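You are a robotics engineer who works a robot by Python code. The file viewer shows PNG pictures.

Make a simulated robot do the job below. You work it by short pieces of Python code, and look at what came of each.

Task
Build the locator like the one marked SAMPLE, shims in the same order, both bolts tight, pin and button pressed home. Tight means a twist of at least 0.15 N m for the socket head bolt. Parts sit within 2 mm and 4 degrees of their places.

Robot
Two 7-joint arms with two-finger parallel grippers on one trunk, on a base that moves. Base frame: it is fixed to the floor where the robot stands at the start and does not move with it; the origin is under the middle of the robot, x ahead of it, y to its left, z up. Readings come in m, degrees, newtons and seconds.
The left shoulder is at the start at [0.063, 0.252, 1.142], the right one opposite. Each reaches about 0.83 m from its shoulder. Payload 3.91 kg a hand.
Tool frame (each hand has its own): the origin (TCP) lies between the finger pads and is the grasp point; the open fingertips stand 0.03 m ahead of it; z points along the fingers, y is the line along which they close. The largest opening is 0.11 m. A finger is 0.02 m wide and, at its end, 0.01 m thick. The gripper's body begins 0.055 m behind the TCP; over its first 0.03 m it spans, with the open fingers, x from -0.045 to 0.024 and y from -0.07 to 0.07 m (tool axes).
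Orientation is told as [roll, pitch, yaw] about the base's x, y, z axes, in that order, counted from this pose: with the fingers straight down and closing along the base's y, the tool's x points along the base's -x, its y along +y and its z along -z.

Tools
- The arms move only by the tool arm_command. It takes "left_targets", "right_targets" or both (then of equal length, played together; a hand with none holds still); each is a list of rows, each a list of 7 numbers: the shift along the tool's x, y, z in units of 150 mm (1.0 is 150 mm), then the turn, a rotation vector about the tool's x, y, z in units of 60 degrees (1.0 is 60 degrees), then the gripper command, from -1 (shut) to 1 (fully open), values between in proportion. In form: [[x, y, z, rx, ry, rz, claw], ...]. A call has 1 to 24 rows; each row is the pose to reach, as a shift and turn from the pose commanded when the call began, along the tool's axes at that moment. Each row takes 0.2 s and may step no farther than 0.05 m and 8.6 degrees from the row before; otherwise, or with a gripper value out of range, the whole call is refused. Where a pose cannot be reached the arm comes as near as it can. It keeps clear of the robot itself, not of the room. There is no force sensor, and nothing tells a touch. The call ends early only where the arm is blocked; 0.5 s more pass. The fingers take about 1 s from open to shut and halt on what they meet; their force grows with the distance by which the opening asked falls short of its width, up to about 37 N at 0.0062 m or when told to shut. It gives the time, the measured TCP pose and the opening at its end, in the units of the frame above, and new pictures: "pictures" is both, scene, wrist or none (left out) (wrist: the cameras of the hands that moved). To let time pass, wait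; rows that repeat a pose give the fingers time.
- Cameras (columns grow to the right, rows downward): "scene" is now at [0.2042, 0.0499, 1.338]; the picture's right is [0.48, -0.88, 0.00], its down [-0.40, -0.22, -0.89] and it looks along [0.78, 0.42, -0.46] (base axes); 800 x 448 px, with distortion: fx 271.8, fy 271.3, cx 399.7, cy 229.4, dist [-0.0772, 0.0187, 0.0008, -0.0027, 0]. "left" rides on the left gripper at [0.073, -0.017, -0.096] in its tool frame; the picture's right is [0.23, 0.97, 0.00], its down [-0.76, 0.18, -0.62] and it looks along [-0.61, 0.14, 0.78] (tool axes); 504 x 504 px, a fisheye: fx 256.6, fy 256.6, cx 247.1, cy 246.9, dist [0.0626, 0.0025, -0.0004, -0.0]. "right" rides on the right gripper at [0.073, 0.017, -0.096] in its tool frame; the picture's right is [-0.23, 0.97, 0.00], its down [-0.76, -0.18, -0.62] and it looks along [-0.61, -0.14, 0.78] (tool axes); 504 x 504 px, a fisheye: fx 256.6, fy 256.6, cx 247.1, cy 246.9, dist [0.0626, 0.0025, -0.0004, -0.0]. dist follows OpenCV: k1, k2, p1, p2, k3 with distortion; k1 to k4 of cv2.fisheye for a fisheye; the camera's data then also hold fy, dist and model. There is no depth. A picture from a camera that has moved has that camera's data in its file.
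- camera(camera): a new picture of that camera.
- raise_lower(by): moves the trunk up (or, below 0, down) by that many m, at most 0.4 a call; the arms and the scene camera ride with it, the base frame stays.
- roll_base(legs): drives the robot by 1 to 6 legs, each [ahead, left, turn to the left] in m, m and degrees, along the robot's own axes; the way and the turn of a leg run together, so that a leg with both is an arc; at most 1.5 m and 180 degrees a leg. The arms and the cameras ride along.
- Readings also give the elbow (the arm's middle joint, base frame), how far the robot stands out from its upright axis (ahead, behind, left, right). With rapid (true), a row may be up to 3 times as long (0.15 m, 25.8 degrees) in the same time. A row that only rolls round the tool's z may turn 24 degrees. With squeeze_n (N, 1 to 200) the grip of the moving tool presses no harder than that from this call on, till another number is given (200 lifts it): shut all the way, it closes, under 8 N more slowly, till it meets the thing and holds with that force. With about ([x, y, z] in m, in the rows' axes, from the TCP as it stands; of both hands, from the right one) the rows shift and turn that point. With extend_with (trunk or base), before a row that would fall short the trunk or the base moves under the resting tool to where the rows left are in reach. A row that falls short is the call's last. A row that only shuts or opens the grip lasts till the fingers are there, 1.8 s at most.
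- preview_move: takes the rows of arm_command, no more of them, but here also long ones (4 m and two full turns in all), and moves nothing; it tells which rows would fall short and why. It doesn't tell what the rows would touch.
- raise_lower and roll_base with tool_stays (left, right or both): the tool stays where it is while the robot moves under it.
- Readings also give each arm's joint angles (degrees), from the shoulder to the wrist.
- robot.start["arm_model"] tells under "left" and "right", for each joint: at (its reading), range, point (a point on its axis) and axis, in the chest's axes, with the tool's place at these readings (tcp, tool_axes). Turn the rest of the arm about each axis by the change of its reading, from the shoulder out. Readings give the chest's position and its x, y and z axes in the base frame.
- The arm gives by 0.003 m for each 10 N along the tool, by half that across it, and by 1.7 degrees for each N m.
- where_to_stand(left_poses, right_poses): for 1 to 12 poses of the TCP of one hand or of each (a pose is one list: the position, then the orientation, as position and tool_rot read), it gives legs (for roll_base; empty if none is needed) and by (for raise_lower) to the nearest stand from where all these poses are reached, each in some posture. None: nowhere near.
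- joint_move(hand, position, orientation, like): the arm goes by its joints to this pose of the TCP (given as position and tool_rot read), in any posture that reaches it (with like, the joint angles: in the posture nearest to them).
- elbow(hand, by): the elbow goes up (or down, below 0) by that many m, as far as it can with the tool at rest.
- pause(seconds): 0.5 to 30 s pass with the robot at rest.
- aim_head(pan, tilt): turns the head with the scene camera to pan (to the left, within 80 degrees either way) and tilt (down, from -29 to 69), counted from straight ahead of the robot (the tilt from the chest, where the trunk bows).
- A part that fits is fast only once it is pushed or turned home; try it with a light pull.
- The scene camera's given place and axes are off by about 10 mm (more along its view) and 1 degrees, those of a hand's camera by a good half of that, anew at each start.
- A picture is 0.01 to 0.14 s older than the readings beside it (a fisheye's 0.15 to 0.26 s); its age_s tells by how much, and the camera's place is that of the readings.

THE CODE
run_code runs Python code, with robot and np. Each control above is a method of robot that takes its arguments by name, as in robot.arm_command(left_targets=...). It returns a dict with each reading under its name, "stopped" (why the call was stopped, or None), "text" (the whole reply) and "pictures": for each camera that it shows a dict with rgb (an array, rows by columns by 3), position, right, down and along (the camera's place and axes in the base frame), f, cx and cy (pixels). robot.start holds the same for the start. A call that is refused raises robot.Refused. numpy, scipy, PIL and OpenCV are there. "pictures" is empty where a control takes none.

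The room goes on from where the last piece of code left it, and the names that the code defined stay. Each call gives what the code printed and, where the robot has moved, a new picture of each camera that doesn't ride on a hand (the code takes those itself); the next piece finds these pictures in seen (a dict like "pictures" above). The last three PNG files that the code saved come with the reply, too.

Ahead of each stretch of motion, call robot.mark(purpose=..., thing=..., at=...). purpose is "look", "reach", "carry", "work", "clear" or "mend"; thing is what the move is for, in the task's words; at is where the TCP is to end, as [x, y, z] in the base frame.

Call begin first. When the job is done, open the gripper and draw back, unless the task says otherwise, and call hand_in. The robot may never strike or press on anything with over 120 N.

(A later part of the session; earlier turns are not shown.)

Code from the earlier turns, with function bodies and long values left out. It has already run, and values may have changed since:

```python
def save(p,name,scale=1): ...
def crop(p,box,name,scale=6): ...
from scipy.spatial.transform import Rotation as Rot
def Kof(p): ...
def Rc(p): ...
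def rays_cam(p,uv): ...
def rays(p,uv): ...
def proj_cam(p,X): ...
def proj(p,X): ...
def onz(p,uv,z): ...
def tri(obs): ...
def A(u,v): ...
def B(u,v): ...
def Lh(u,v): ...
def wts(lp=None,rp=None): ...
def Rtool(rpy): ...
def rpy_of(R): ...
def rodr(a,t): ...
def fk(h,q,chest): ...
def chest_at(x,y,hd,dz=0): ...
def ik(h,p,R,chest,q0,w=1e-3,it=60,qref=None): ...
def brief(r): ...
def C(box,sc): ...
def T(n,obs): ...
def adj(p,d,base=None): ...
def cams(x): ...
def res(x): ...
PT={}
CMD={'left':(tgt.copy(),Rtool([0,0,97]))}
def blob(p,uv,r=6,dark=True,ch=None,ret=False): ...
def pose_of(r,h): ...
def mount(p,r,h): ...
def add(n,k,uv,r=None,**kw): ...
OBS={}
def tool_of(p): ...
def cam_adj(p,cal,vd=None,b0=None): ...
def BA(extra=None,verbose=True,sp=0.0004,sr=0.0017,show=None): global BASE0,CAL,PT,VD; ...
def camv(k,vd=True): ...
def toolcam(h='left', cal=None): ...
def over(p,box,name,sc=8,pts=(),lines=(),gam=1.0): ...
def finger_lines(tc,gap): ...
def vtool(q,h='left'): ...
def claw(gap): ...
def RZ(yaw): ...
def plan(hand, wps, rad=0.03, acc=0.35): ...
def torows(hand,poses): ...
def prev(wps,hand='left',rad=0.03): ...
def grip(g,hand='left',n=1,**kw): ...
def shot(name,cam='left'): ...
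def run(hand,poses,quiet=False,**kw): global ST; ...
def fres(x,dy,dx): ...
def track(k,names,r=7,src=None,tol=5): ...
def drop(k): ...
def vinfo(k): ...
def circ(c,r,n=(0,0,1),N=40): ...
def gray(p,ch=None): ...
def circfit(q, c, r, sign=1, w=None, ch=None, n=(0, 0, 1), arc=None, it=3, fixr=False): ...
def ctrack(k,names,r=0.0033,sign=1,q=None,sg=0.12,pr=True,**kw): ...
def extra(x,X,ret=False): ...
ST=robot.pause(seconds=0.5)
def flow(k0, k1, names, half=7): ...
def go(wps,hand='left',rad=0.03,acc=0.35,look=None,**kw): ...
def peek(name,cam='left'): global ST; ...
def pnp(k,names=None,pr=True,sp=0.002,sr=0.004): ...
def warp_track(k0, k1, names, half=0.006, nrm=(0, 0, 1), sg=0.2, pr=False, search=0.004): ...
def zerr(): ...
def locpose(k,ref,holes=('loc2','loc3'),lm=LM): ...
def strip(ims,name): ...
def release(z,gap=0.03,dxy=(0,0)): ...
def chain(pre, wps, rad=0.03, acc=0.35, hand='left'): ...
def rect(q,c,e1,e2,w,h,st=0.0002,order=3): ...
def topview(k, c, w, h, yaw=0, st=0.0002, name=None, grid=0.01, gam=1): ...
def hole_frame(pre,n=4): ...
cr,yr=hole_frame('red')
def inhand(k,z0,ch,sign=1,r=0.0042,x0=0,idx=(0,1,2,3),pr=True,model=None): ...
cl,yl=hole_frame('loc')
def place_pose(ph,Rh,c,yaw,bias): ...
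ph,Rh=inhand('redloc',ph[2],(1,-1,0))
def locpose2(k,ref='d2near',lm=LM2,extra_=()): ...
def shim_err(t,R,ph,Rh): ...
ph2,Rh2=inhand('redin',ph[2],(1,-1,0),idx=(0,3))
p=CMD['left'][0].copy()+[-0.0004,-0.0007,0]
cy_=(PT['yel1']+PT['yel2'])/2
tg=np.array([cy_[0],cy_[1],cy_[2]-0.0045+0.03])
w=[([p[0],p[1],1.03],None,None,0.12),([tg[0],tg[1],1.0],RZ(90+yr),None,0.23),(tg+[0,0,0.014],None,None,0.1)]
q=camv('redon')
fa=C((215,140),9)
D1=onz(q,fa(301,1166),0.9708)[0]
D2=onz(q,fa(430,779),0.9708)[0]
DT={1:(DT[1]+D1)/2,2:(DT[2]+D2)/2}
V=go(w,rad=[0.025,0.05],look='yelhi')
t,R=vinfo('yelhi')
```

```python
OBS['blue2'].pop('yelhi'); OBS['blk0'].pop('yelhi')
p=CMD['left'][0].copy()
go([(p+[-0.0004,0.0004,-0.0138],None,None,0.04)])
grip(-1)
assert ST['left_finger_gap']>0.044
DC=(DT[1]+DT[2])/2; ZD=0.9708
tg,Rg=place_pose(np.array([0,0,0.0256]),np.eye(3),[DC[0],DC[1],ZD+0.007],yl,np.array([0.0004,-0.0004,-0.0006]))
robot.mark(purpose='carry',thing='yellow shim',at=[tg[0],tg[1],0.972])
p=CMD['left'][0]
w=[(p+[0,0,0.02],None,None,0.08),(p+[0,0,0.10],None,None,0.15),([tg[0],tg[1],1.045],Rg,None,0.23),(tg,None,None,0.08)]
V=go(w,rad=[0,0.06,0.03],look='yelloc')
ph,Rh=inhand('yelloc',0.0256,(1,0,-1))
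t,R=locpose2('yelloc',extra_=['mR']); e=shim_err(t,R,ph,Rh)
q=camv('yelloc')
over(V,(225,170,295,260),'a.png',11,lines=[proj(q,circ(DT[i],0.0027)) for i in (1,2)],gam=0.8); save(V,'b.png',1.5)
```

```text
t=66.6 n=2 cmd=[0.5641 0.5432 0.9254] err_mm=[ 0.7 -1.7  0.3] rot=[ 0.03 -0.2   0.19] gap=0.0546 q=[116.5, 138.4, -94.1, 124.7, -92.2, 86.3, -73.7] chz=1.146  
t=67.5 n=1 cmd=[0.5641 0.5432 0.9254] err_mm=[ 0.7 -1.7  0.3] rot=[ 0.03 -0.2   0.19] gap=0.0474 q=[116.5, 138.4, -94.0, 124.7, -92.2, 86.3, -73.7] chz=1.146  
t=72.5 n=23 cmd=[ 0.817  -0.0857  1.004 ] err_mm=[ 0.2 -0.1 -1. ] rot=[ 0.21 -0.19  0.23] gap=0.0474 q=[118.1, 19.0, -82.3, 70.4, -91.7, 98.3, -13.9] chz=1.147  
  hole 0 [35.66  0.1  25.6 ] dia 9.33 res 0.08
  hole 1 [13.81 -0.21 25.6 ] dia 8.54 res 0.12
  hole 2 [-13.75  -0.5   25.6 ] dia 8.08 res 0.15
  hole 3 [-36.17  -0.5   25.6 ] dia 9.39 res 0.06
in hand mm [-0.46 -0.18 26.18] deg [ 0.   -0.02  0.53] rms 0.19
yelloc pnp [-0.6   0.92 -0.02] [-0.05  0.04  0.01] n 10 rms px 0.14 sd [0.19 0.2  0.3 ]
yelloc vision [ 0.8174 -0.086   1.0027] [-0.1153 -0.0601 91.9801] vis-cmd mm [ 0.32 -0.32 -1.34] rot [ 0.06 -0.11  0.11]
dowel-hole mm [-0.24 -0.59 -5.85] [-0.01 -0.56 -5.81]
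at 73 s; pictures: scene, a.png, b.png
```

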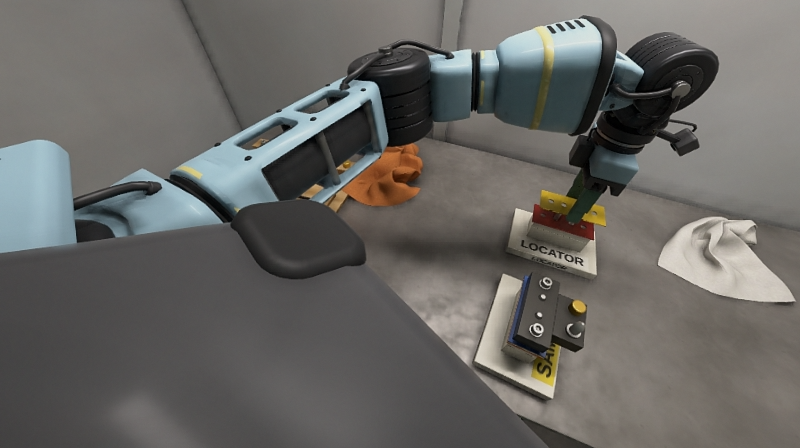

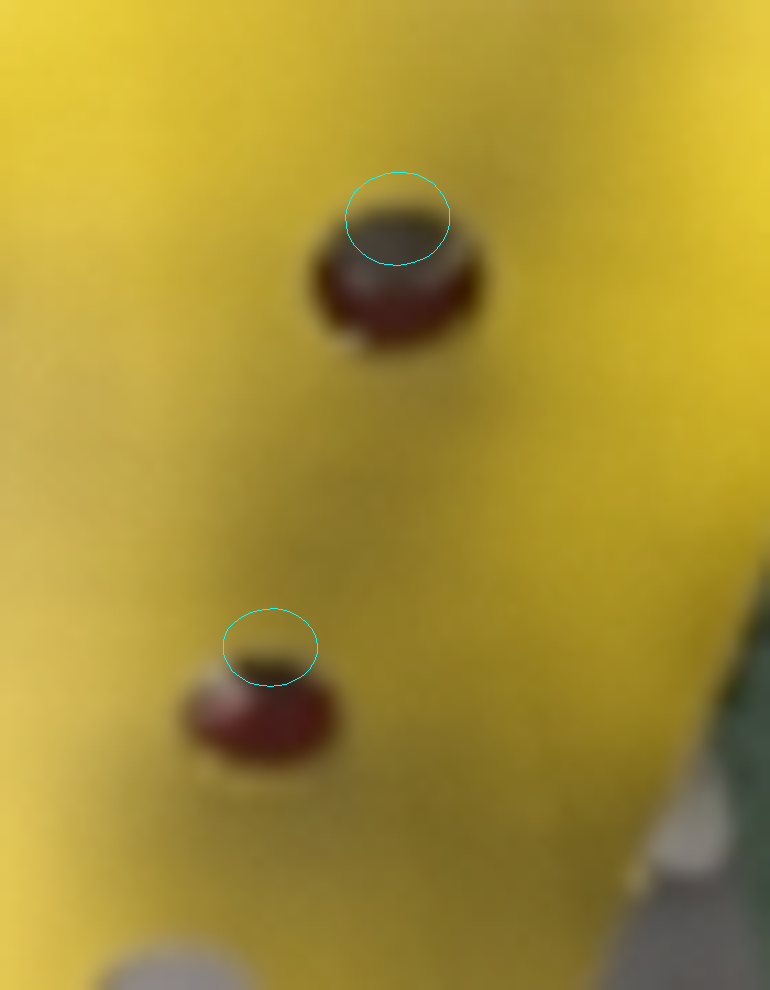

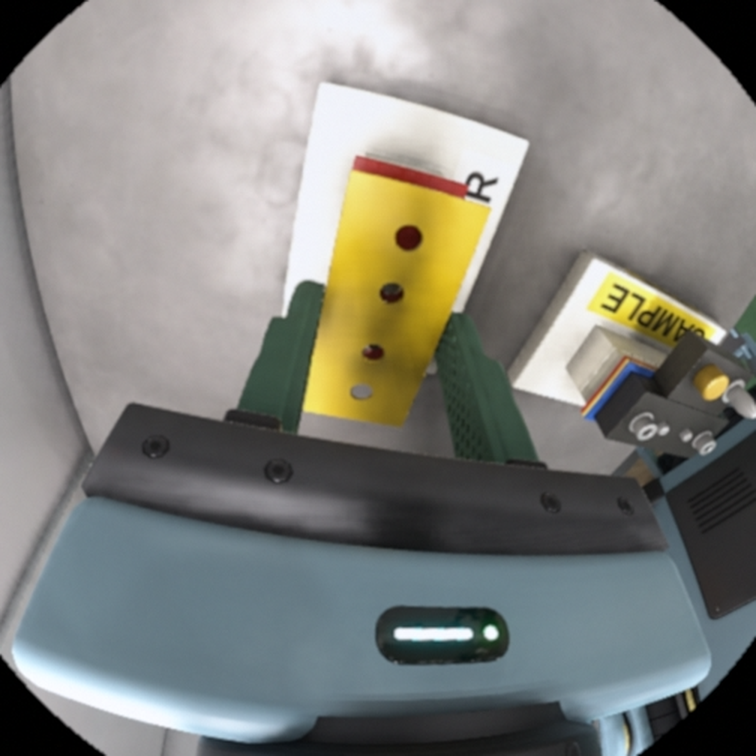

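```python
p=CMD['left'][0]+[-0.0001,-0.0006,0]
go([(p-[0,0,0.002],None,None,0.02),(p-[0,0,0.011],None,None,0.02)],rad=0)
print(zerr())
if zerr()<0.0015:
    V=go([([p[0]-0.0003,p[1]-0.0003,0.9733],None,None,0.03)],look='yelin')
else: V=peek('yelin')
t,R=locpose2('yelin',ref='redon',lm=['loc c','loc c3','mE','mL','mP','mR'])
ph2,Rh2=inhand('yelin',ph[2],(1,0,-1),idx=(0,3)); print('shim top',t+R@ph2)
save(V,'a.png',1.5)
```

```text
t=74.0 n=3 cmd=[ 0.8169 -0.0863  0.993 ] err_mm=[ 0.6 -0.3  0. ] rot=[ 0.1  -0.1   0.23] gap=0.0474 q=[117.1, 19.1, -82.6, 70.7, -92.2, 97.3, -13.8] chz=1.147  
0.0
t=75.2 n=4 cmd=[ 0.8166 -0.0866  0.9733] err_mm=[-0.8  0.5  0.4] rot=[ 0.11 -0.2   0.23] gap=0.0474 q=[115.5, 19.3, -83.3, 71.2, -93.3, 95.7, -13.6] chz=1.147  
yelin pnp [ 0.3   0.52 -0.22] [-0.07 -0.06  0.02] n 6 rms px 0.07 sd [0.18 0.29 0.38]
yelin vision [ 0.8169 -0.0868  0.9731] [-0.2206 -0.0653 92.0268] vis-cmd mm [ 0.27 -0.19 -0.2 ] rot [ 0.07 -0.22  0.16]
  hole 0 [35.6   0.04 26.18] dia 9.5 res 0.08
  hole 3 [-36.97  -0.34  26.18] dia 9.4 res 0.14
in hand mm [-0.38 -0.22 25.82] deg [ 0.   -0.4   0.37] rms 0.03
shim top [ 0.8172 -0.0864  0.9473]
at 76 s; pictures: scene, a.png
```

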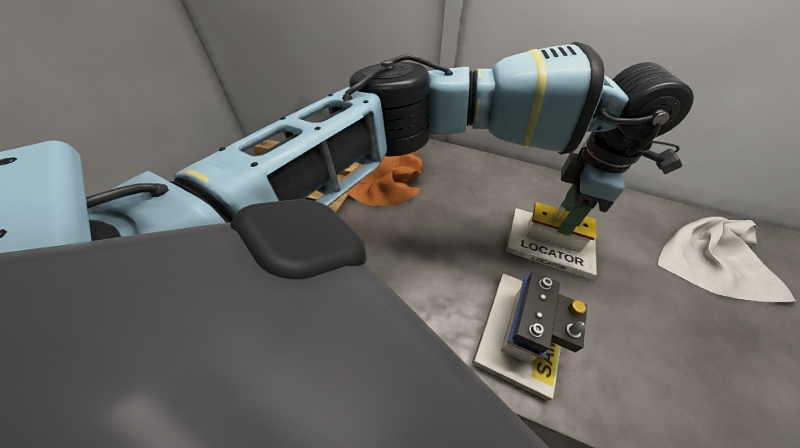

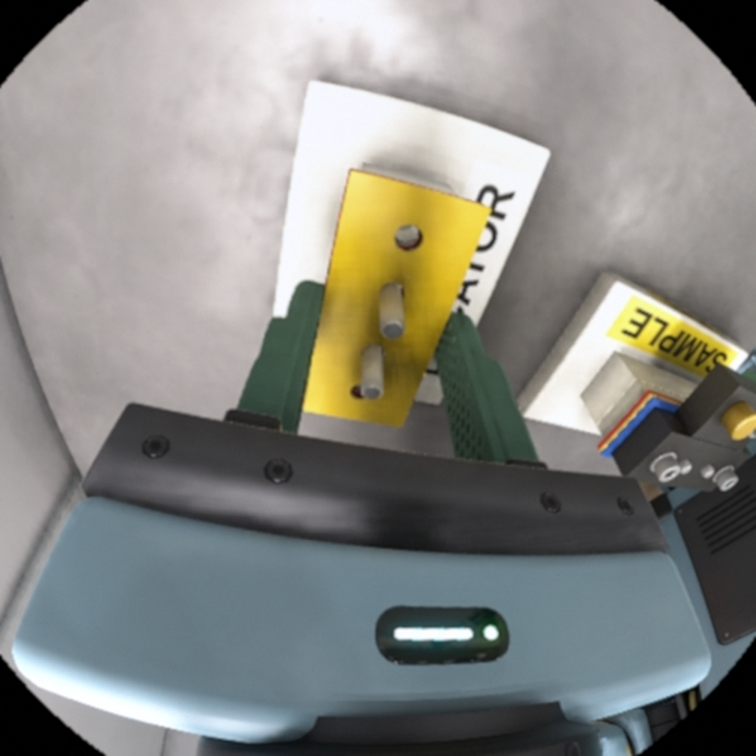

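```python
p=CMD['left'][0].copy()
robot.mark(purpose='clear',thing='yellow shim',at=[p[0],p[1],1.02])
run('left',release(0.9722,0.054))
V=peek('yelon'); t,R=locpose2('yelon',ref='redon',lm=['loc c','loc c3','mE','mL','mP','mR'])
q=camv('yelon')
over(V,(215,140,305,290),'a.png',7,lines=[proj(q,circ(DT[i],0.0027)) for i in (1,2)]+[proj(q,circ(PT['loc3']+[0,0,0.004],0.0047))])
cb,yb=hole_frame('blue')
tg=np.array([cb[0],cb[1],cb[2]-0.0045+0.03])
w=[([p[0],p[1],1.03],None,None,0.12),([tg[0],tg[1],1.0],RZ(90+yb),None,0.23),(tg+[0,0,0.014],None,None,0.1)]
prev(w,rad=[0.025,0.05]); prev(w+[(tg,)],rad=[0.025,0.05,0])
```

```text
t=76.3 n=2 cmd=[ 0.8166 -0.0866  0.9722] err_mm=[-0.6 -0.1  0.5] rot=[ 0.11 -0.2   0.23] gap=0.0544 q=[115.4, 19.3, -83.4, 71.2, -93.4, 95.6, -13.6] chz=1.147  
yelon pnp [ 0.44 -1.14 -0.12] [-0.09 -0.07  0.05] n 6 rms px 0.05 sd [0.18 0.29 0.38]
yelon vision [ 0.8169 -0.0869  0.9716] [-0.104  -0.0964 92.0126] vis-cmd mm [ 0.26 -0.26 -0.59] rot [ 0.1  -0.1   0.15]
19 rows
every row is in reach
20 rows
every row is in reach
at 77 s; pictures: scene, a.png
```

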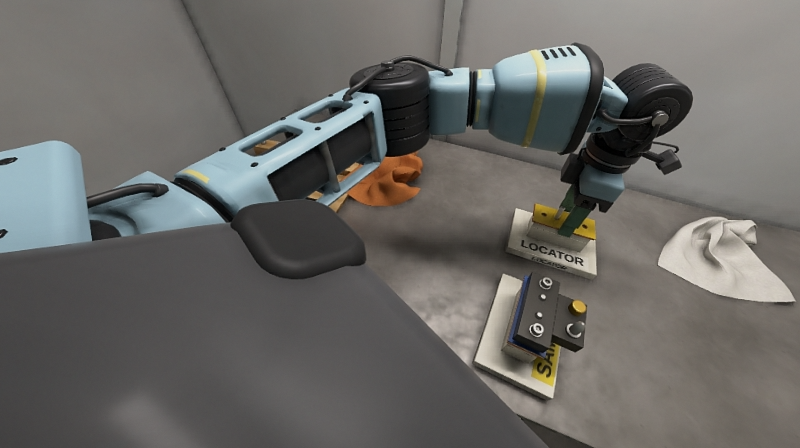

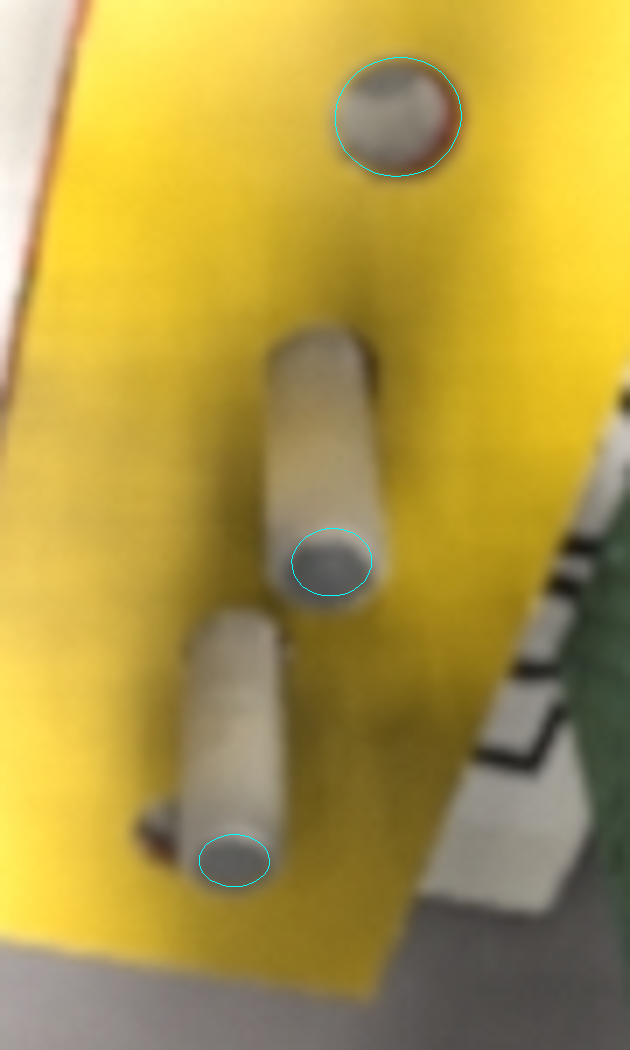

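```python
robot.mark(purpose='reach',thing='blue shim',at=list(tg))
V=go(w,rad=[0.025,0.05],look='bluhi')
ctrack('bluhi',['blue0','blue1','blue2','blue3'],r=0.0043,ch=(-1,0,1),sg=0.15)
ctrack('bluhi',['green0'],r=0.0043,ch=(-1,1,0),sg=0.15)
ctrack('bluhi',['blk0','blk4','dowel1 base'],r=0.0042,sg=0.25)
pnp('bluhi'); t,R=vinfo('bluhi')
for i in range(4): print(R.T@(PT[f'blue{i}']-t))
save(V,'a.png',2)
```

```text
t=81.2 n=19 cmd=[0.583  0.3939 0.94  ] err_mm=[ 2.1  0.5 -0.2] rot=[-0.02  0.2   0.08] gap=0.0544 q=[115.6, 123.9, -90.5, 143.9, -90.8, 88.5, -40.4] chz=1.145  
bluhi blue0 shift mm [-0.13 -0.72  0.  ] dia 9.13 res 0.06
bluhi blue1 shift mm [-0.17 -0.84  0.  ] dia 8.46 res 0.04
bluhi blue2 shift mm [ 0.11 -0.76  0.  ] dia 8.18 res 0.11
bluhi blue3 shift mm [ 0.04 -0.92  0.  ] dia 8.48 res 0.09
bluhi green0 shift mm [-0.05 -0.15  0.  ] dia 8.78 res 0.47
bluhi blk0 shift mm [-0.01 -0.78  0.  ] dia 7.76 res 0.18
bluhi blk4 shift mm [0.49 0.36 0.  ] dia 7.69 res 0.24
bluhi dowel1 base shift mm [ 0.17 -0.96  0.  ] dia 16.2 res 0.3
bluhi pnp [0.23 0.77 0.54] [-0.33  0.05  0.1 ] n 8 rms px 0.15 sd [0.13 0.11 0.37]
bluhi vision [0.5853 0.3947 0.9399] [ 0.183   0.3059 96.9936] vis-cmd mm [ 2.35  0.81 -0.1 ] rot [-0.33  0.14 -0.02]
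[0.0363 0.0023 0.0395]
[0.0143 0.0023 0.0395]
[-0.0136  0.0024  0.0393]
[-0.0357  0.0023  0.0393]
at 82 s; pictures: scene, a.png
```

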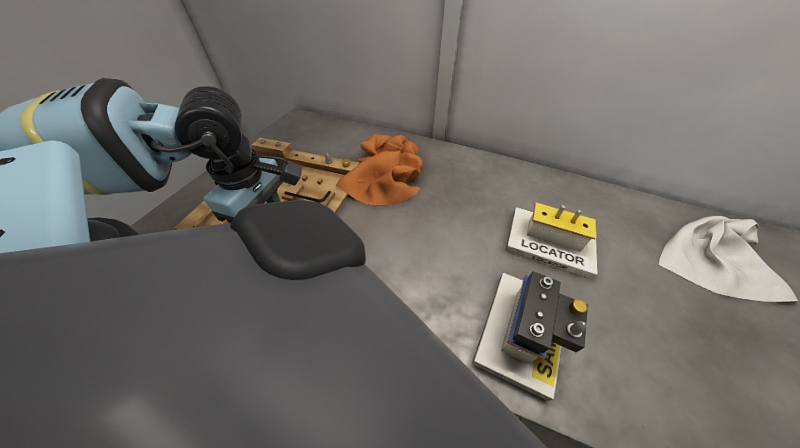

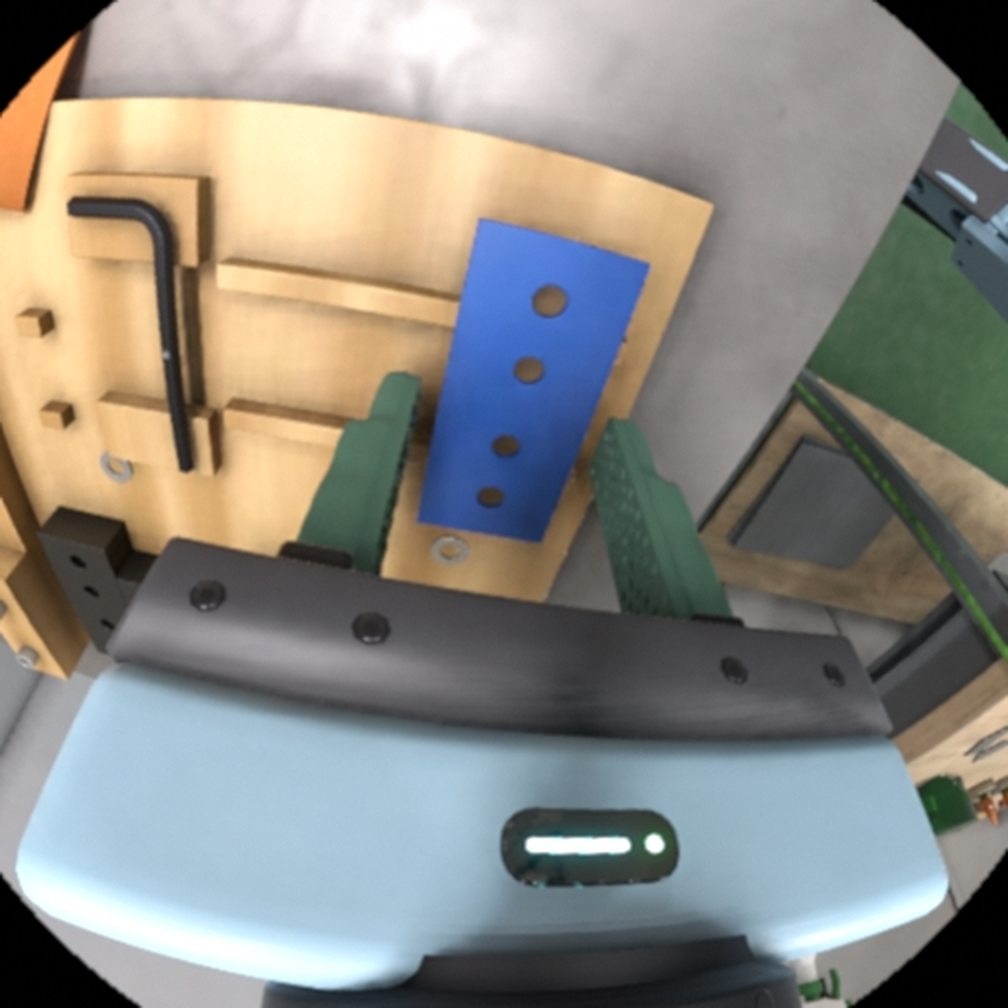

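```python
for n in ('green0','blk4','dowel1 base','blk0'): OBS[n].pop('bluhi',None)
p=CMD['left'][0].copy()
go([(p+[0.0008,0.0004,-0.0138],None,claw(0.06),0.04)])
grip(-1)
assert ST['left_finger_gap']>0.044
tg,Rg=place_pose(np.array([0.001,0,0.0256]),np.eye(3),[DC[0],DC[1],ZD+0.0075],yl,np.array([0.0004,-0.0004,-0.0009]))
robot.mark(purpose='carry',thing='blue shim',at=[tg[0],tg[1],0.973])
p=CMD['left'][0]
w=[(p+[0.002,0,0.02],None,None,0.08),(p+[0.02,0,0.10],None,None,0.15),([tg[0],tg[1],1.045],Rg,None,0.23),(tg,None,None,0.08)]
prev(w,rad=[0,0.06,0.03])
V=go(w,rad=[0,0.06,0.03],look='bluloc')
ph,Rh=inhand('bluloc',0.0256,(-1,0,1),x0=0.001)
t,R=locpose2('bluloc',extra_=['mR']); e=shim_err(t,R,ph,Rh)
q=camv('bluloc')
over(V,(225,170,295,260),'a.png',11,lines=[proj(q,circ(DT[i],0.0027)) for i in (1,2)],gam=0.8); save(V,'b.png',1.5)
```

```text
t=82.3 n=2 cmd=[0.5838 0.3943 0.9262] err_mm=[1.1 2.  0.7] rot=[-0.02  0.2   0.08] gap=0.0601 q=[114.5, 123.7, -93.2, 143.7, -93.3, 86.0, -40.2] chz=1.1449  
t=83.3 n=1 cmd=[0.5838 0.3943 0.9262] err_mm=[1.1 1.9 0.7] rot=[0.07 0.21 0.08] gap=0.0476 q=[114.5, 123.8, -93.2, 143.8, -93.4, 86.0, -40.2] chz=1.145  
20 rows
every row is in reach
t=87.7 n=20 cmd=[ 0.817  -0.0847  1.0048] err_mm=[ 1.5  0.1 -0.8] rot=[-0.2  -0.11  0.13] gap=0.0476 q=[119.5, 19.4, -83.9, 70.5, -89.9, 97.3, -14.0] chz=1.1454  
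  hole 0 [36.32 -0.14 25.6 ] dia 9.16 res 0.06
  hole 1 [14.61 -0.14 25.6 ] dia 8.57 res 0.11
  hole 2 [-13.49  -0.41  25.6 ] dia 8.02 res 0.23
  hole 3 [-35.58  -0.08  25.6 ] dia 9.48 res 0.08
in hand mm [ 0.28 -0.13 25.94] deg [ 0.   -0.17  0.08] rms 0.18
bluloc pnp [-0.09 -0.19  0.02] [-0.1   0.05  0.08] n 10 rms px 0.15 sd [0.2  0.21 0.31]
bluloc vision [ 0.8181 -0.0849  1.0032] [ 0.1855  0.1185 91.9461] vis-cmd mm [ 1.11 -0.22 -1.56] rot [-0.12  0.18  0.08]
dowel-hole mm [-0.75 -0.85 -6.66] [-0.73 -0.83 -6.63]
at 88 s; pictures: scene, a.png, b.png
```

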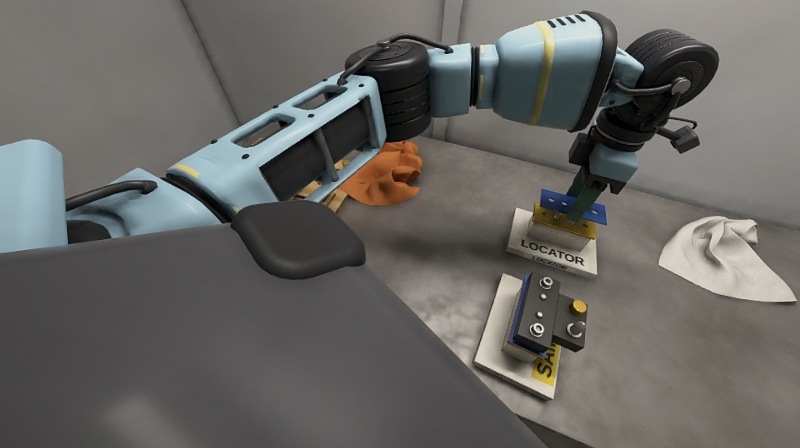

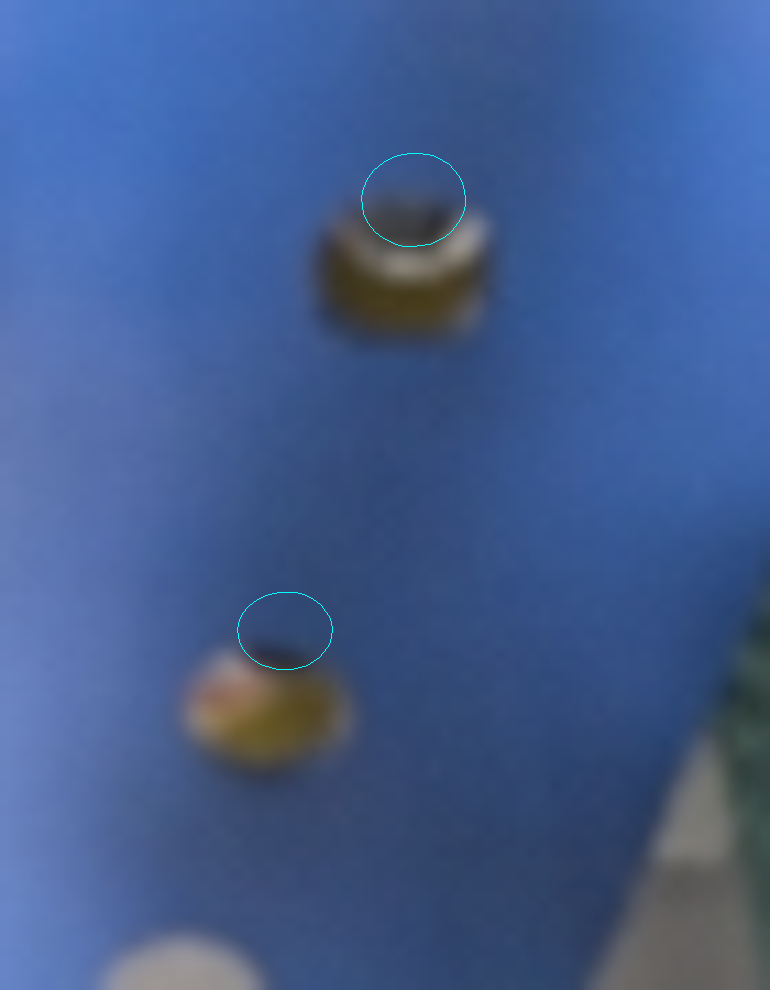

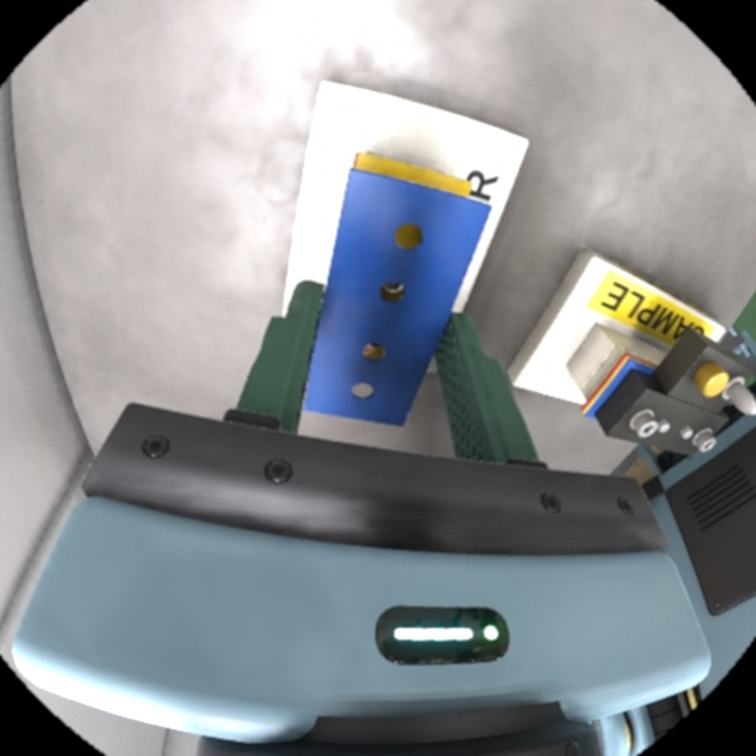

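```python
p=CMD['left'][0]+[-0.0007,-0.0009,0]
go([(p-[0,0,0.002],None,None,0.02),(p-[0,0,0.012],None,None,0.02)],rad=0)
print(zerr())
if zerr()<0.0015:
    V=go([([p[0]-0.0002,p[1]-0.0003,0.9745],None,None,0.03)],look='bluin')
else: V=peek('bluin')
t,R=locpose2('bluin',ref='redon',lm=['loc c','loc c3','mE','mL','mP','mR'])
ph2,Rh2=inhand('bluin',ph[2],(-1,0,1),idx=(0,3)); print('shim top',t+R@ph2)
save(V,'a.png',1.5)
```

```text
t=89.3 n=4 cmd=[ 0.8163 -0.0856  0.9928] err_mm=[ 0.4 -0.1  0.8] rot=[-0.1  -0.    0.13] gap=0.0476 q=[118.5, 19.5, -84.3, 70.9, -90.4, 96.4, -13.8] chz=1.1454  
0.0008000000000001339
t=90.4 n=4 cmd=[ 0.8161 -0.0859  0.9745] err_mm=[ 0.1 -0.2 -0.3] rot=[-0.1  -0.    0.13] gap=0.0476 q=[116.9, 19.6, -84.9, 71.4, -91.5, 94.8, -13.6] chz=1.1455  
bluin pnp [-0.16 -0.25  0.5 ] [-0.08  0.04  0.06] n 6 rms px 0.07 sd [0.19 0.3  0.38]
bluin vision [ 0.8171 -0.0858  0.9745] [ 0.0946  0.1153 91.9558] vis-cmd mm [ 0.95  0.09 -0.03] rot [-0.12  0.09  0.09]
  hole 0 [36.33 -0.11 25.94] dia 9.52 res 0.05
  hole 3 [-35.62  -0.17  25.94] dia 8.77 res 0.09
in hand mm [ 0.33 -0.14 25.97] deg [-0.    0.03  0.04] rms 0.0
shim top [ 0.8172 -0.0862  0.9485]
at 91 s; pictures: scene, a.png
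```

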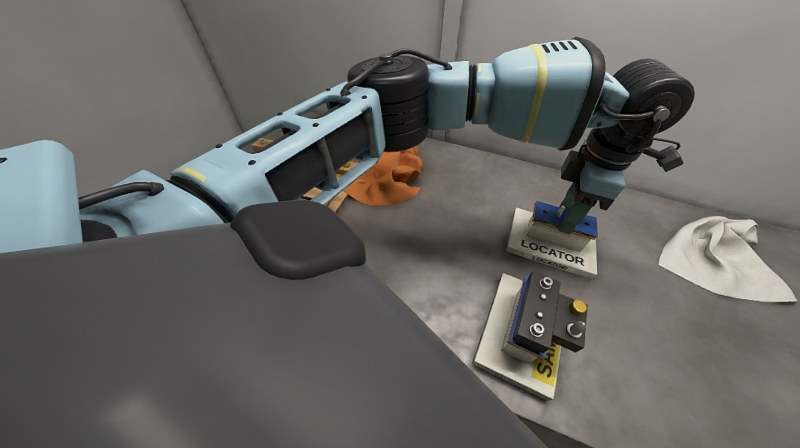

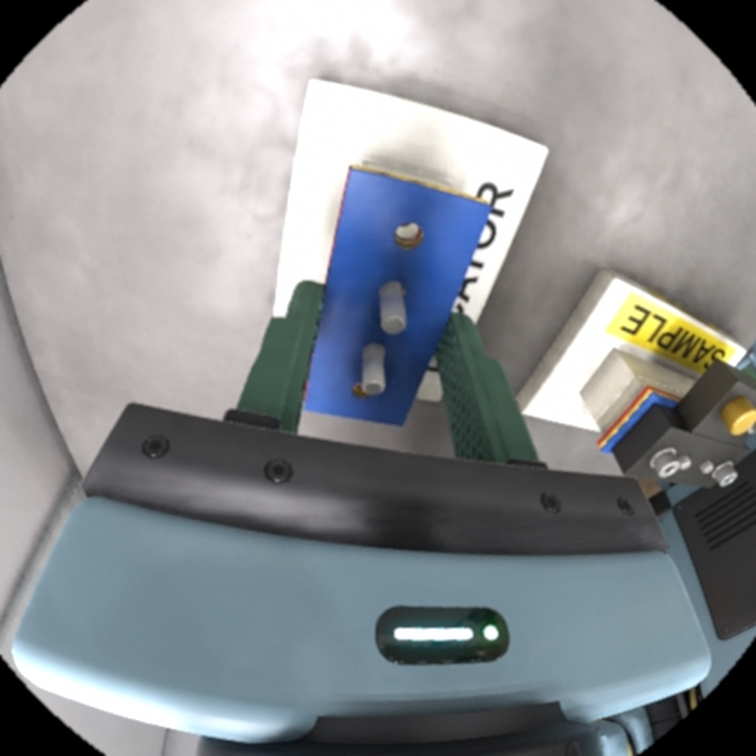

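```python
p=CMD['left'][0].copy()
robot.mark(purpose='carry',thing='blue shim',at=[p[0],p[1],0.9735])
run('left',release(0.9735,0.054,(0,-0.0002)))
V=peek('bluon'); t,R=locpose2('bluon',ref='redon',lm=['loc c','loc c3','mE','mL','mP','mR'])
q=camv('bluon')
over(V,(215,100,335,290),'a.png',7,lines=[proj(q,circ(DT[i],0.0027)) for i in (1,2)]+[proj(q,circ(PT['loc3']+[0,0,0.006],0.0047))])
ims=[topview(k,PT['loc3']+[0,0,z],0.02,0.02,yl,0.00004,grid=0.002) for k,z in (('dows',0),('redon',0.0025),('yelon',0.004),('bluon',0.006))]; strip(ims,'b.png')
for k,z,ch in (('redon',0.0025,(1,-1,0)),('yelon',0.004,(1,0,-1)),('bluon',0.006,(-1,0,1))):
    o=circfit(camv(k),PT['loc3']+[0,0,z],0.0047,1,ch=ch,w=0.002); print(k,(o[0]-PT['loc3'])*1000,o[1]*2000)
```

```text
t=91.5 n=2 cmd=[ 0.8161 -0.0861  0.9735] err_mm=[ 1.3  1.2 -1.9] rot=[-0.01  0.2   0.03] gap=0.0537 q=[116.7, 19.6, -85.0, 71.4, -91.5, 94.7, -13.7] chz=1.1454  
bluon pnp [-0.1   0.81  0.72] [-0.08 -0.08 -0.02] n 6 rms px 0.05 sd [0.18 0.29 0.38]
bluon vision [ 0.8169 -0.0859  0.9722] [ 0.1336  0.1259 91.9214] vis-cmd mm [ 0.78  0.22 -1.27] rot [-0.13  0.13  0.06]
redon [0.4611 0.8858 2.5   ] 9.656997754192833
yelon [0.0038 0.1856 4.    ] 9.466412714593865
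bluon [-0.0048  0.5395  6.    ] 9.662502437710652
at 92 s; pictures: scene, a.png
```

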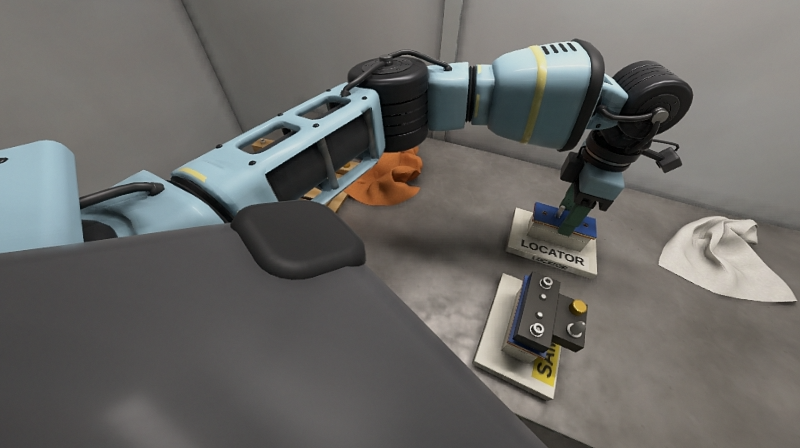

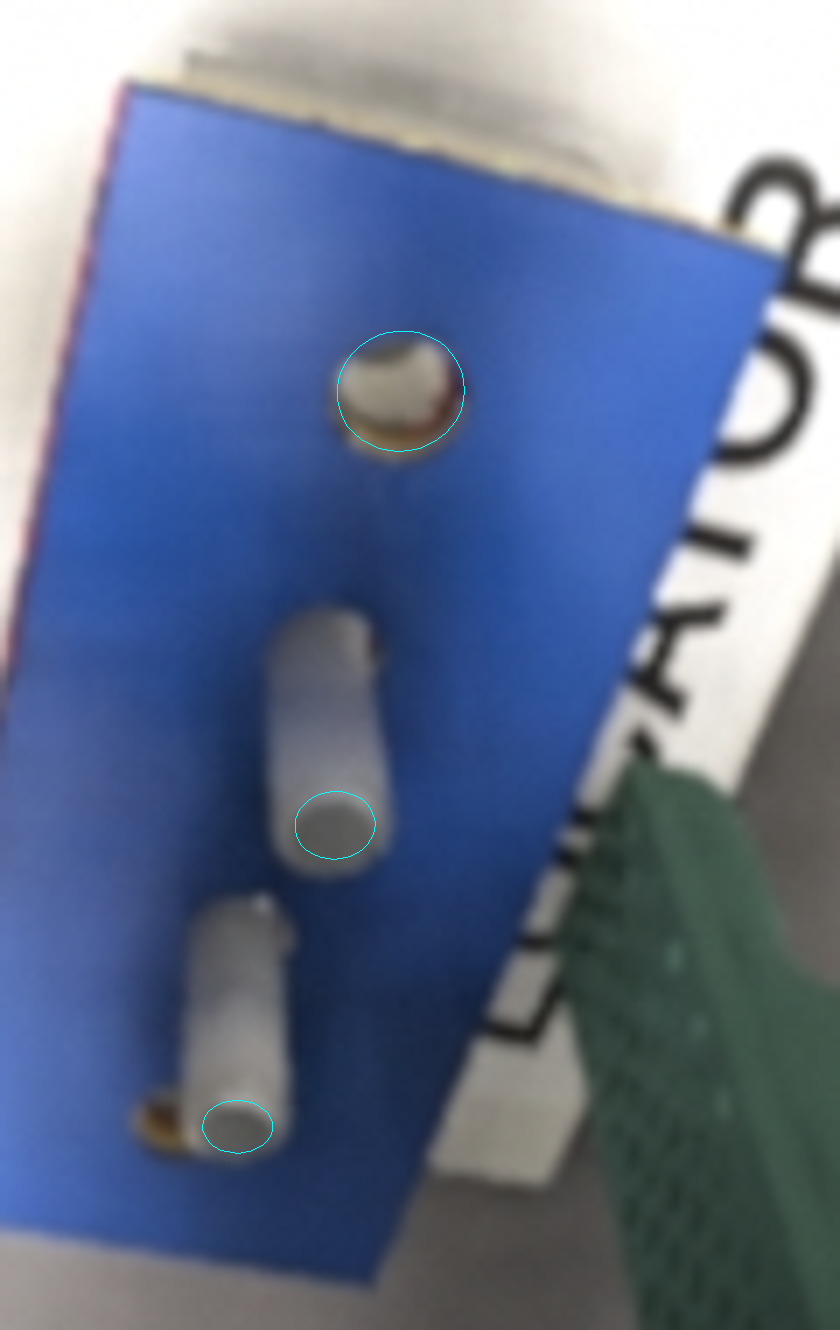

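```python
cb,yb=hole_frame('blk')
ims=[topview(k,cb+[-0.015,0,0],0.15,0.17,yb,0.00023,gam=0.55) for k in ('d1hi','yelhi','S3')]; strip(ims,'a.png')
ims=[topview(k,[cb[0]+0.04,cb[1]+0.005,0.9255],0.15,0.1,yb,0.00023,gam=0.8) for k in ('d1hi','S3')]; strip(ims,'b.png')
Rb=Rot.from_euler('z',yb,degrees=True).as_matrix()
for n in ('blk0','blk1','blk2','blk3','blk4','blk5','green0','bolt1','bolt2'): print(n,Rb.T@(PT[n]-cb))
```

```text
blk0 [-0.0001 -0.0359 -0.0001]
blk1 [-0.     -0.014   0.0001]
blk2 [ 0.0002  0.014  -0.0001]
blk3 [-0.0001  0.0358  0.0001]
blk4 [-0.043  -0.0158 -0.0001]
blk5 [-0.0428  0.0164 -0.0001]
green0 [-0.1098 -0.0332 -0.0071]
bolt1 [ 0.0573 -0.004   0.0241]
bolt2 [0.0576 0.0415 0.0243]
at 92 s; pictures: a.png, b.png
```

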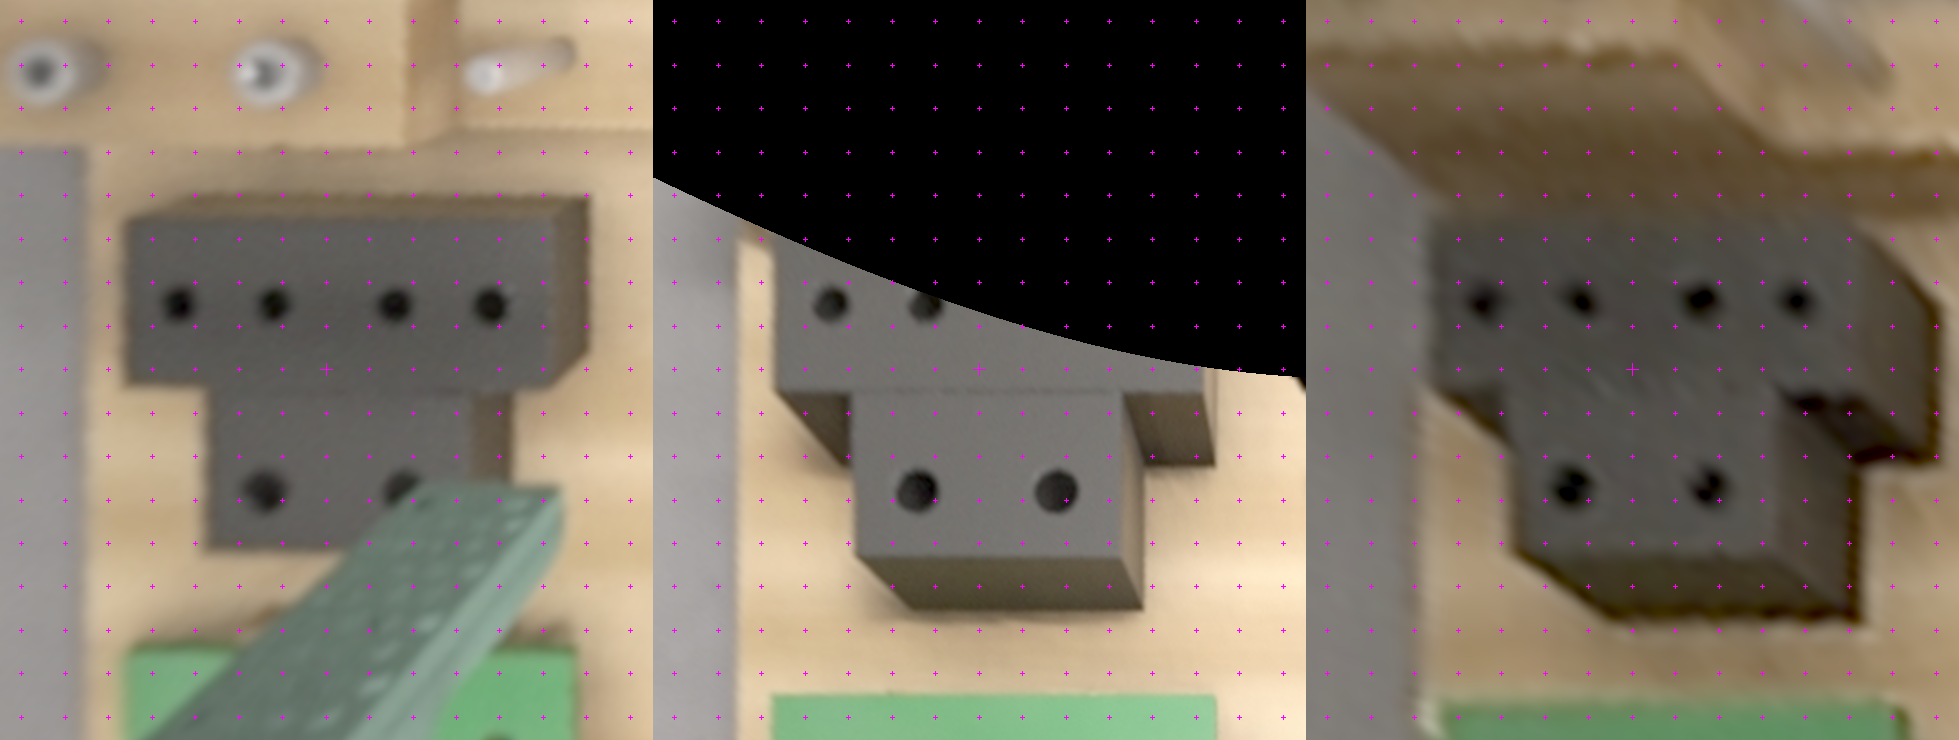

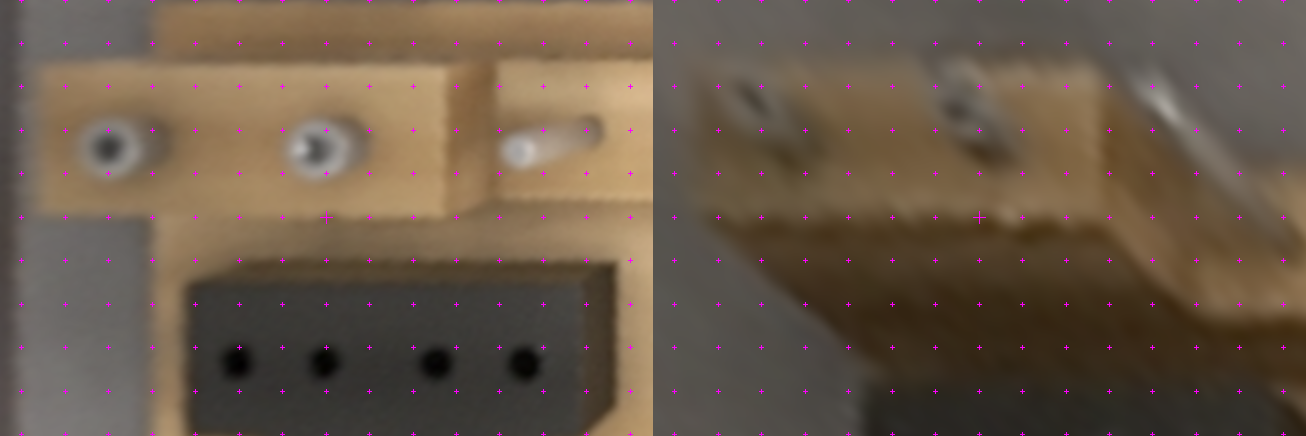

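```python
tc=toolcam()
for uv in [(700,190),(605,330),(480,350),(330,565),(245,660),(65,895)]:
    d=rays(tc,C((70,165),10)(*uv))[0]; X=tc['position']+d*(0.0095-tc['position'][0])/d[0]; print(np.round(X*1000,1), 'thick',round(-X[1]*1000-55,1))
p=CMD['left'][0].copy()
robot.mark(purpose='clear',thing='blue shim',at=[p[0],p[1],1.02])
gc=cb+Rb@[-0.0192,0,0]
tg=np.array([gc[0],gc[1],cb[2]-0.013+0.03])
robot.mark(purpose='reach',thing='block',at=list(tg))
w=[([p[0],p[1],1.03],None,claw(0.06),0.12),([tg[0],tg[1],1.02],RZ(90+yb),claw(0.083),0.23),(tg+[0,0,0.034],None,None,0.1)]
prev(w,rad=[0.025,0.04])
V=go(w,rad=[0.025,0.04],look='blkhi')
ctrack('blkhi',['blk0','blk1','blk2','blk3','blk4','blk5'],r=0.0044,sg=0.15)
ctrack('blkhi',['green0','green1'],r=0.0043,ch=(-1,1,0),sg=0.15)
ctrack('blkhi',['dowel1 base'],r=0.0042,sg=0.2)
pnp('blkhi'); t,R=vinfo('blkhi')
for i in range(6): print(R.T@(PT[f'blk{i}']-t))
save(V,'a.png',2)
```

```text
[  9.5 -66.1  20.4] thick 11.1
[  9.5 -65.4   4.8] thick 10.4
[  9.5 -70.5   1.1] thick 15.5
[  9.5 -69.6 -17.3] thick 14.6
[  9.5 -70.2 -24.4] thick 15.2
[  9.5 -70.5 -39.1] thick 15.5
21 rows
every row is in reach
t=96.9 n=21 cmd=[0.7243 0.5601 0.9599] err_mm=[-1.1  0.1 -0.4] rot=[0.2  0.03 0.07] gap=0.0826 q=[117.2, 110.5, -88.1, 97.2, -90.0, 92.5, -73.4] chz=1.1454  
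blkhi blk0 shift mm [ 0.42 -1.26  0.  ] dia 9.47 res 0.09
blkhi blk1 shift mm [ 0.57 -1.1   0.  ] dia 8.57 res 0.13
blkhi blk2 shift mm [ 0.53 -1.24  0.  ] dia 8.21 res 0.1
blkhi blk3 shift mm [ 0.93 -1.26  0.  ] dia 8.51 res 0.11
blkhi blk4 shift mm [ 0.75 -1.06  0.  ] dia 10.23 res 0.09
blkhi blk5 shift mm [ 0.77 -1.38  0.  ] dia 9.92 res 0.07
blkhi green0 shift mm [ 1.43 -0.89  0.  ] dia 8.47 res 0.16
blkhi green1 shift mm [ 1.22 -0.76  0.  ] dia 8.0 res 0.08
blkhi dowel1 base shift mm [-0.85 -0.19  0.  ] dia 8.48 res 0.03
blkhi pnp [-0.61  1.12  1.42] [-0.62 -0.28  0.03] n 9 rms px 0.22 sd [0.12 0.18 0.15]
blkhi vision [0.7245 0.5608 0.96  ] [-0.1857  0.4358 97.147 ] vis-cmd mm [0.23 0.71 0.13] rot [-0.41 -0.24 -0.09]
[ 0.0361 -0.0187  0.0516]
[ 0.0142 -0.0187  0.0512]
[-0.0138 -0.0189  0.0512]
[-0.0356 -0.0186  0.0508]
[0.0162 0.0242 0.0512]
[-0.0161  0.0241  0.0511]
at 97 s; pictures: scene, a.png
```

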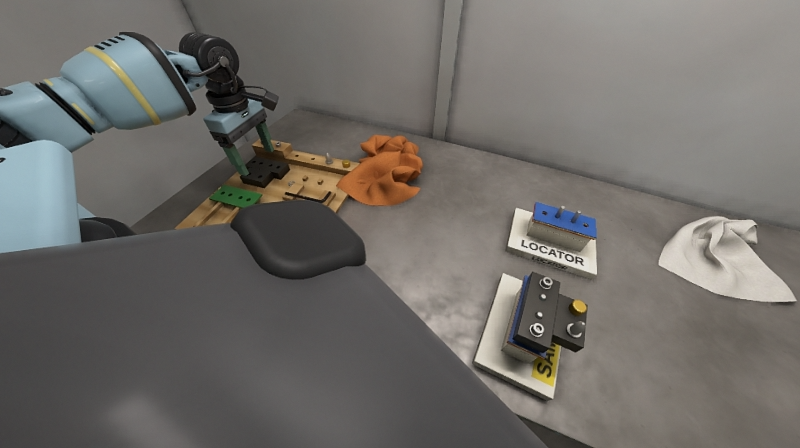

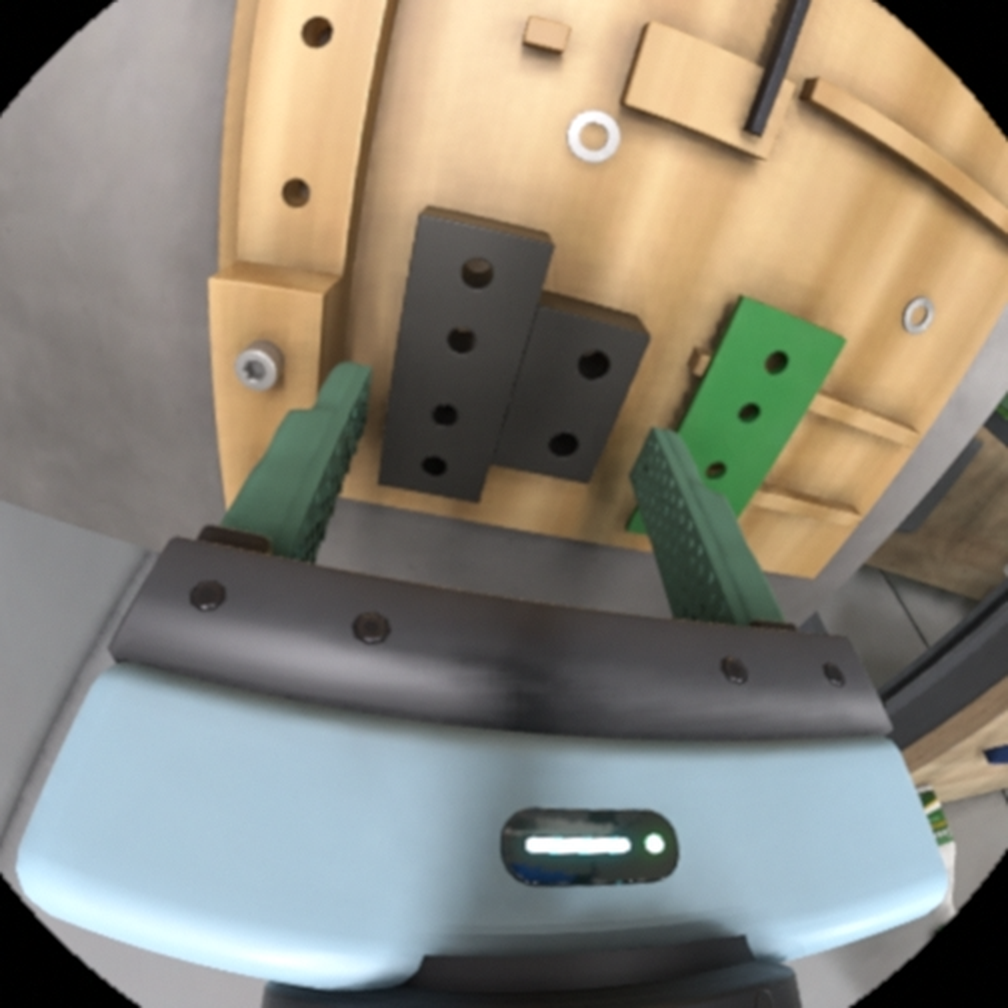

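```python
p=CMD['left'][0].copy()
go([(p+[-0.0002,-0.0002,-0.034],None,None,0.05)])
grip(-1)
V=peek('blkg')
BM=np.array([[0.036,0,0],[0.014,0,0],[-0.014,0,0],[-0.036,0,0],[0.016,0.043,0],[-0.016,0.043,0]])+[0,-0.019,0]
ph,Rh=inhand('blkg',0.017,None,r=0.0045,idx=range(6),model=BM)
save(V,'a.png',1.5)
# more landmarks for the tray
def wfit(k,n,z=None,pr=True):
    q=camv(k); c=PT[n].copy()
    o=circfit(q,c,0.0078,1,ch=(1,0,-1),w=0.002); i=circfit(q,c,0.0042,-1,ch=(1,0,-1),w=0.0018)
    if o is None or i is None: print('miss',k,n); return
    OBS[n][k]=(proj(q,(o[0]+i[0])/2)[0],0.15)
    if pr: print(k,n,np.round((o[0]-c)*1000,2),np.round((i[0]-c)*1000,2),round(o[1]*2000,2),round(i[1]*2000,2),round(o[2],2))
for k in ('d1hi','d1g3','d2g','redhi','yelhi','bluhi','blkhi'): wfit(k,'washer A')
for k in ('d1hi','d1g3','yelhi','bluhi','blkhi'): wfit(k,'washer B')
```

```text
t=98.6 n=4 cmd=[0.7241 0.5599 0.9259] err_mm=[ 0.8 -0.9 -1. ] rot=[0.19 0.12 0.07] gap=0.0826 q=[116.7, 110.4, -93.3, 97.2, -90.5, 86.6, -73.3] chz=1.1444  
t=99.5 n=1 cmd=[0.7241 0.5599 0.9259] err_mm=[ 0.5 -0.9 -1. ] rot=[0.19 0.12 0.07] gap=0.0777 q=[116.6, 110.5, -93.3, 97.2, -90.5, 86.6, -73.3] chz=1.1444  
  hole 0 [ 35.67 -18.97  17.  ] dia 9.62 res 0.07
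  hole 1 [ 13.22 -19.12  17.  ] dia 8.74 res 0.06
  hole 2 [-15.34 -19.21  17.  ] dia 8.5 res 0.09
  hole 3 [-37.44 -19.23  17.  ] dia 8.49 res 0.1
  hole 4 [15.16 24.39 17.  ] dia 10.45 res 0.08
  hole 5 [-17.23  24.3   17.  ] dia 9.96 res 0.1
in hand mm [-0.1  -0.17 15.66] deg [ 0.17 -0.28  0.23] rms 0.11
d1hi washer A [-0.14  0.14  0.  ] [0.02 0.04 0.  ] 16.34 7.45 0.11
d1g3 washer A [-0.11  0.05  0.  ] [ 0.03 -0.06  0.  ] 16.27 7.56 0.13
d2g washer A [-0.04  0.23  0.  ] [0.13 0.27 0.  ] 16.32 8.0 0.1
redhi washer A [0.48 0.95 0.  ] [0.59 0.65 0.  ] 16.41 7.42 0.17
yelhi washer A [-0.11  0.07  0.  ] [-0.15  0.31  0.  ] 16.53 7.56 0.1
bluhi washer A [0.17 0.27 0.  ] [-0.09 -0.45  0.  ] 16.07 7.33 0.16
blkhi washer A [-0.24 -0.19  0.  ] [-0.24 -0.07  0.  ] 16.28 8.26 0.07
d1hi washer B [-0.15  0.06  0.  ] [-0.47 -0.08  0.  ] 17.43 6.11 0.25
d1g3 washer B [-1.11  0.44  0.  ] [-0.92  0.54  0.  ] 16.92 6.19 0.51
yelhi washer B [ 0.11 -0.25  0.  ] [ 0.04 -0.27  0.  ] 16.23 8.41 0.06
bluhi washer B [0.41 0.57 0.  ] [-0.2   0.49  0.  ] 16.8 7.39 0.18
blkhi washer B [-1.2  -0.32  0.  ] [-1.24 -0.31  0.  ] 16.72 7.44 0.18
at 100 s; pictures: scene, a.png
```

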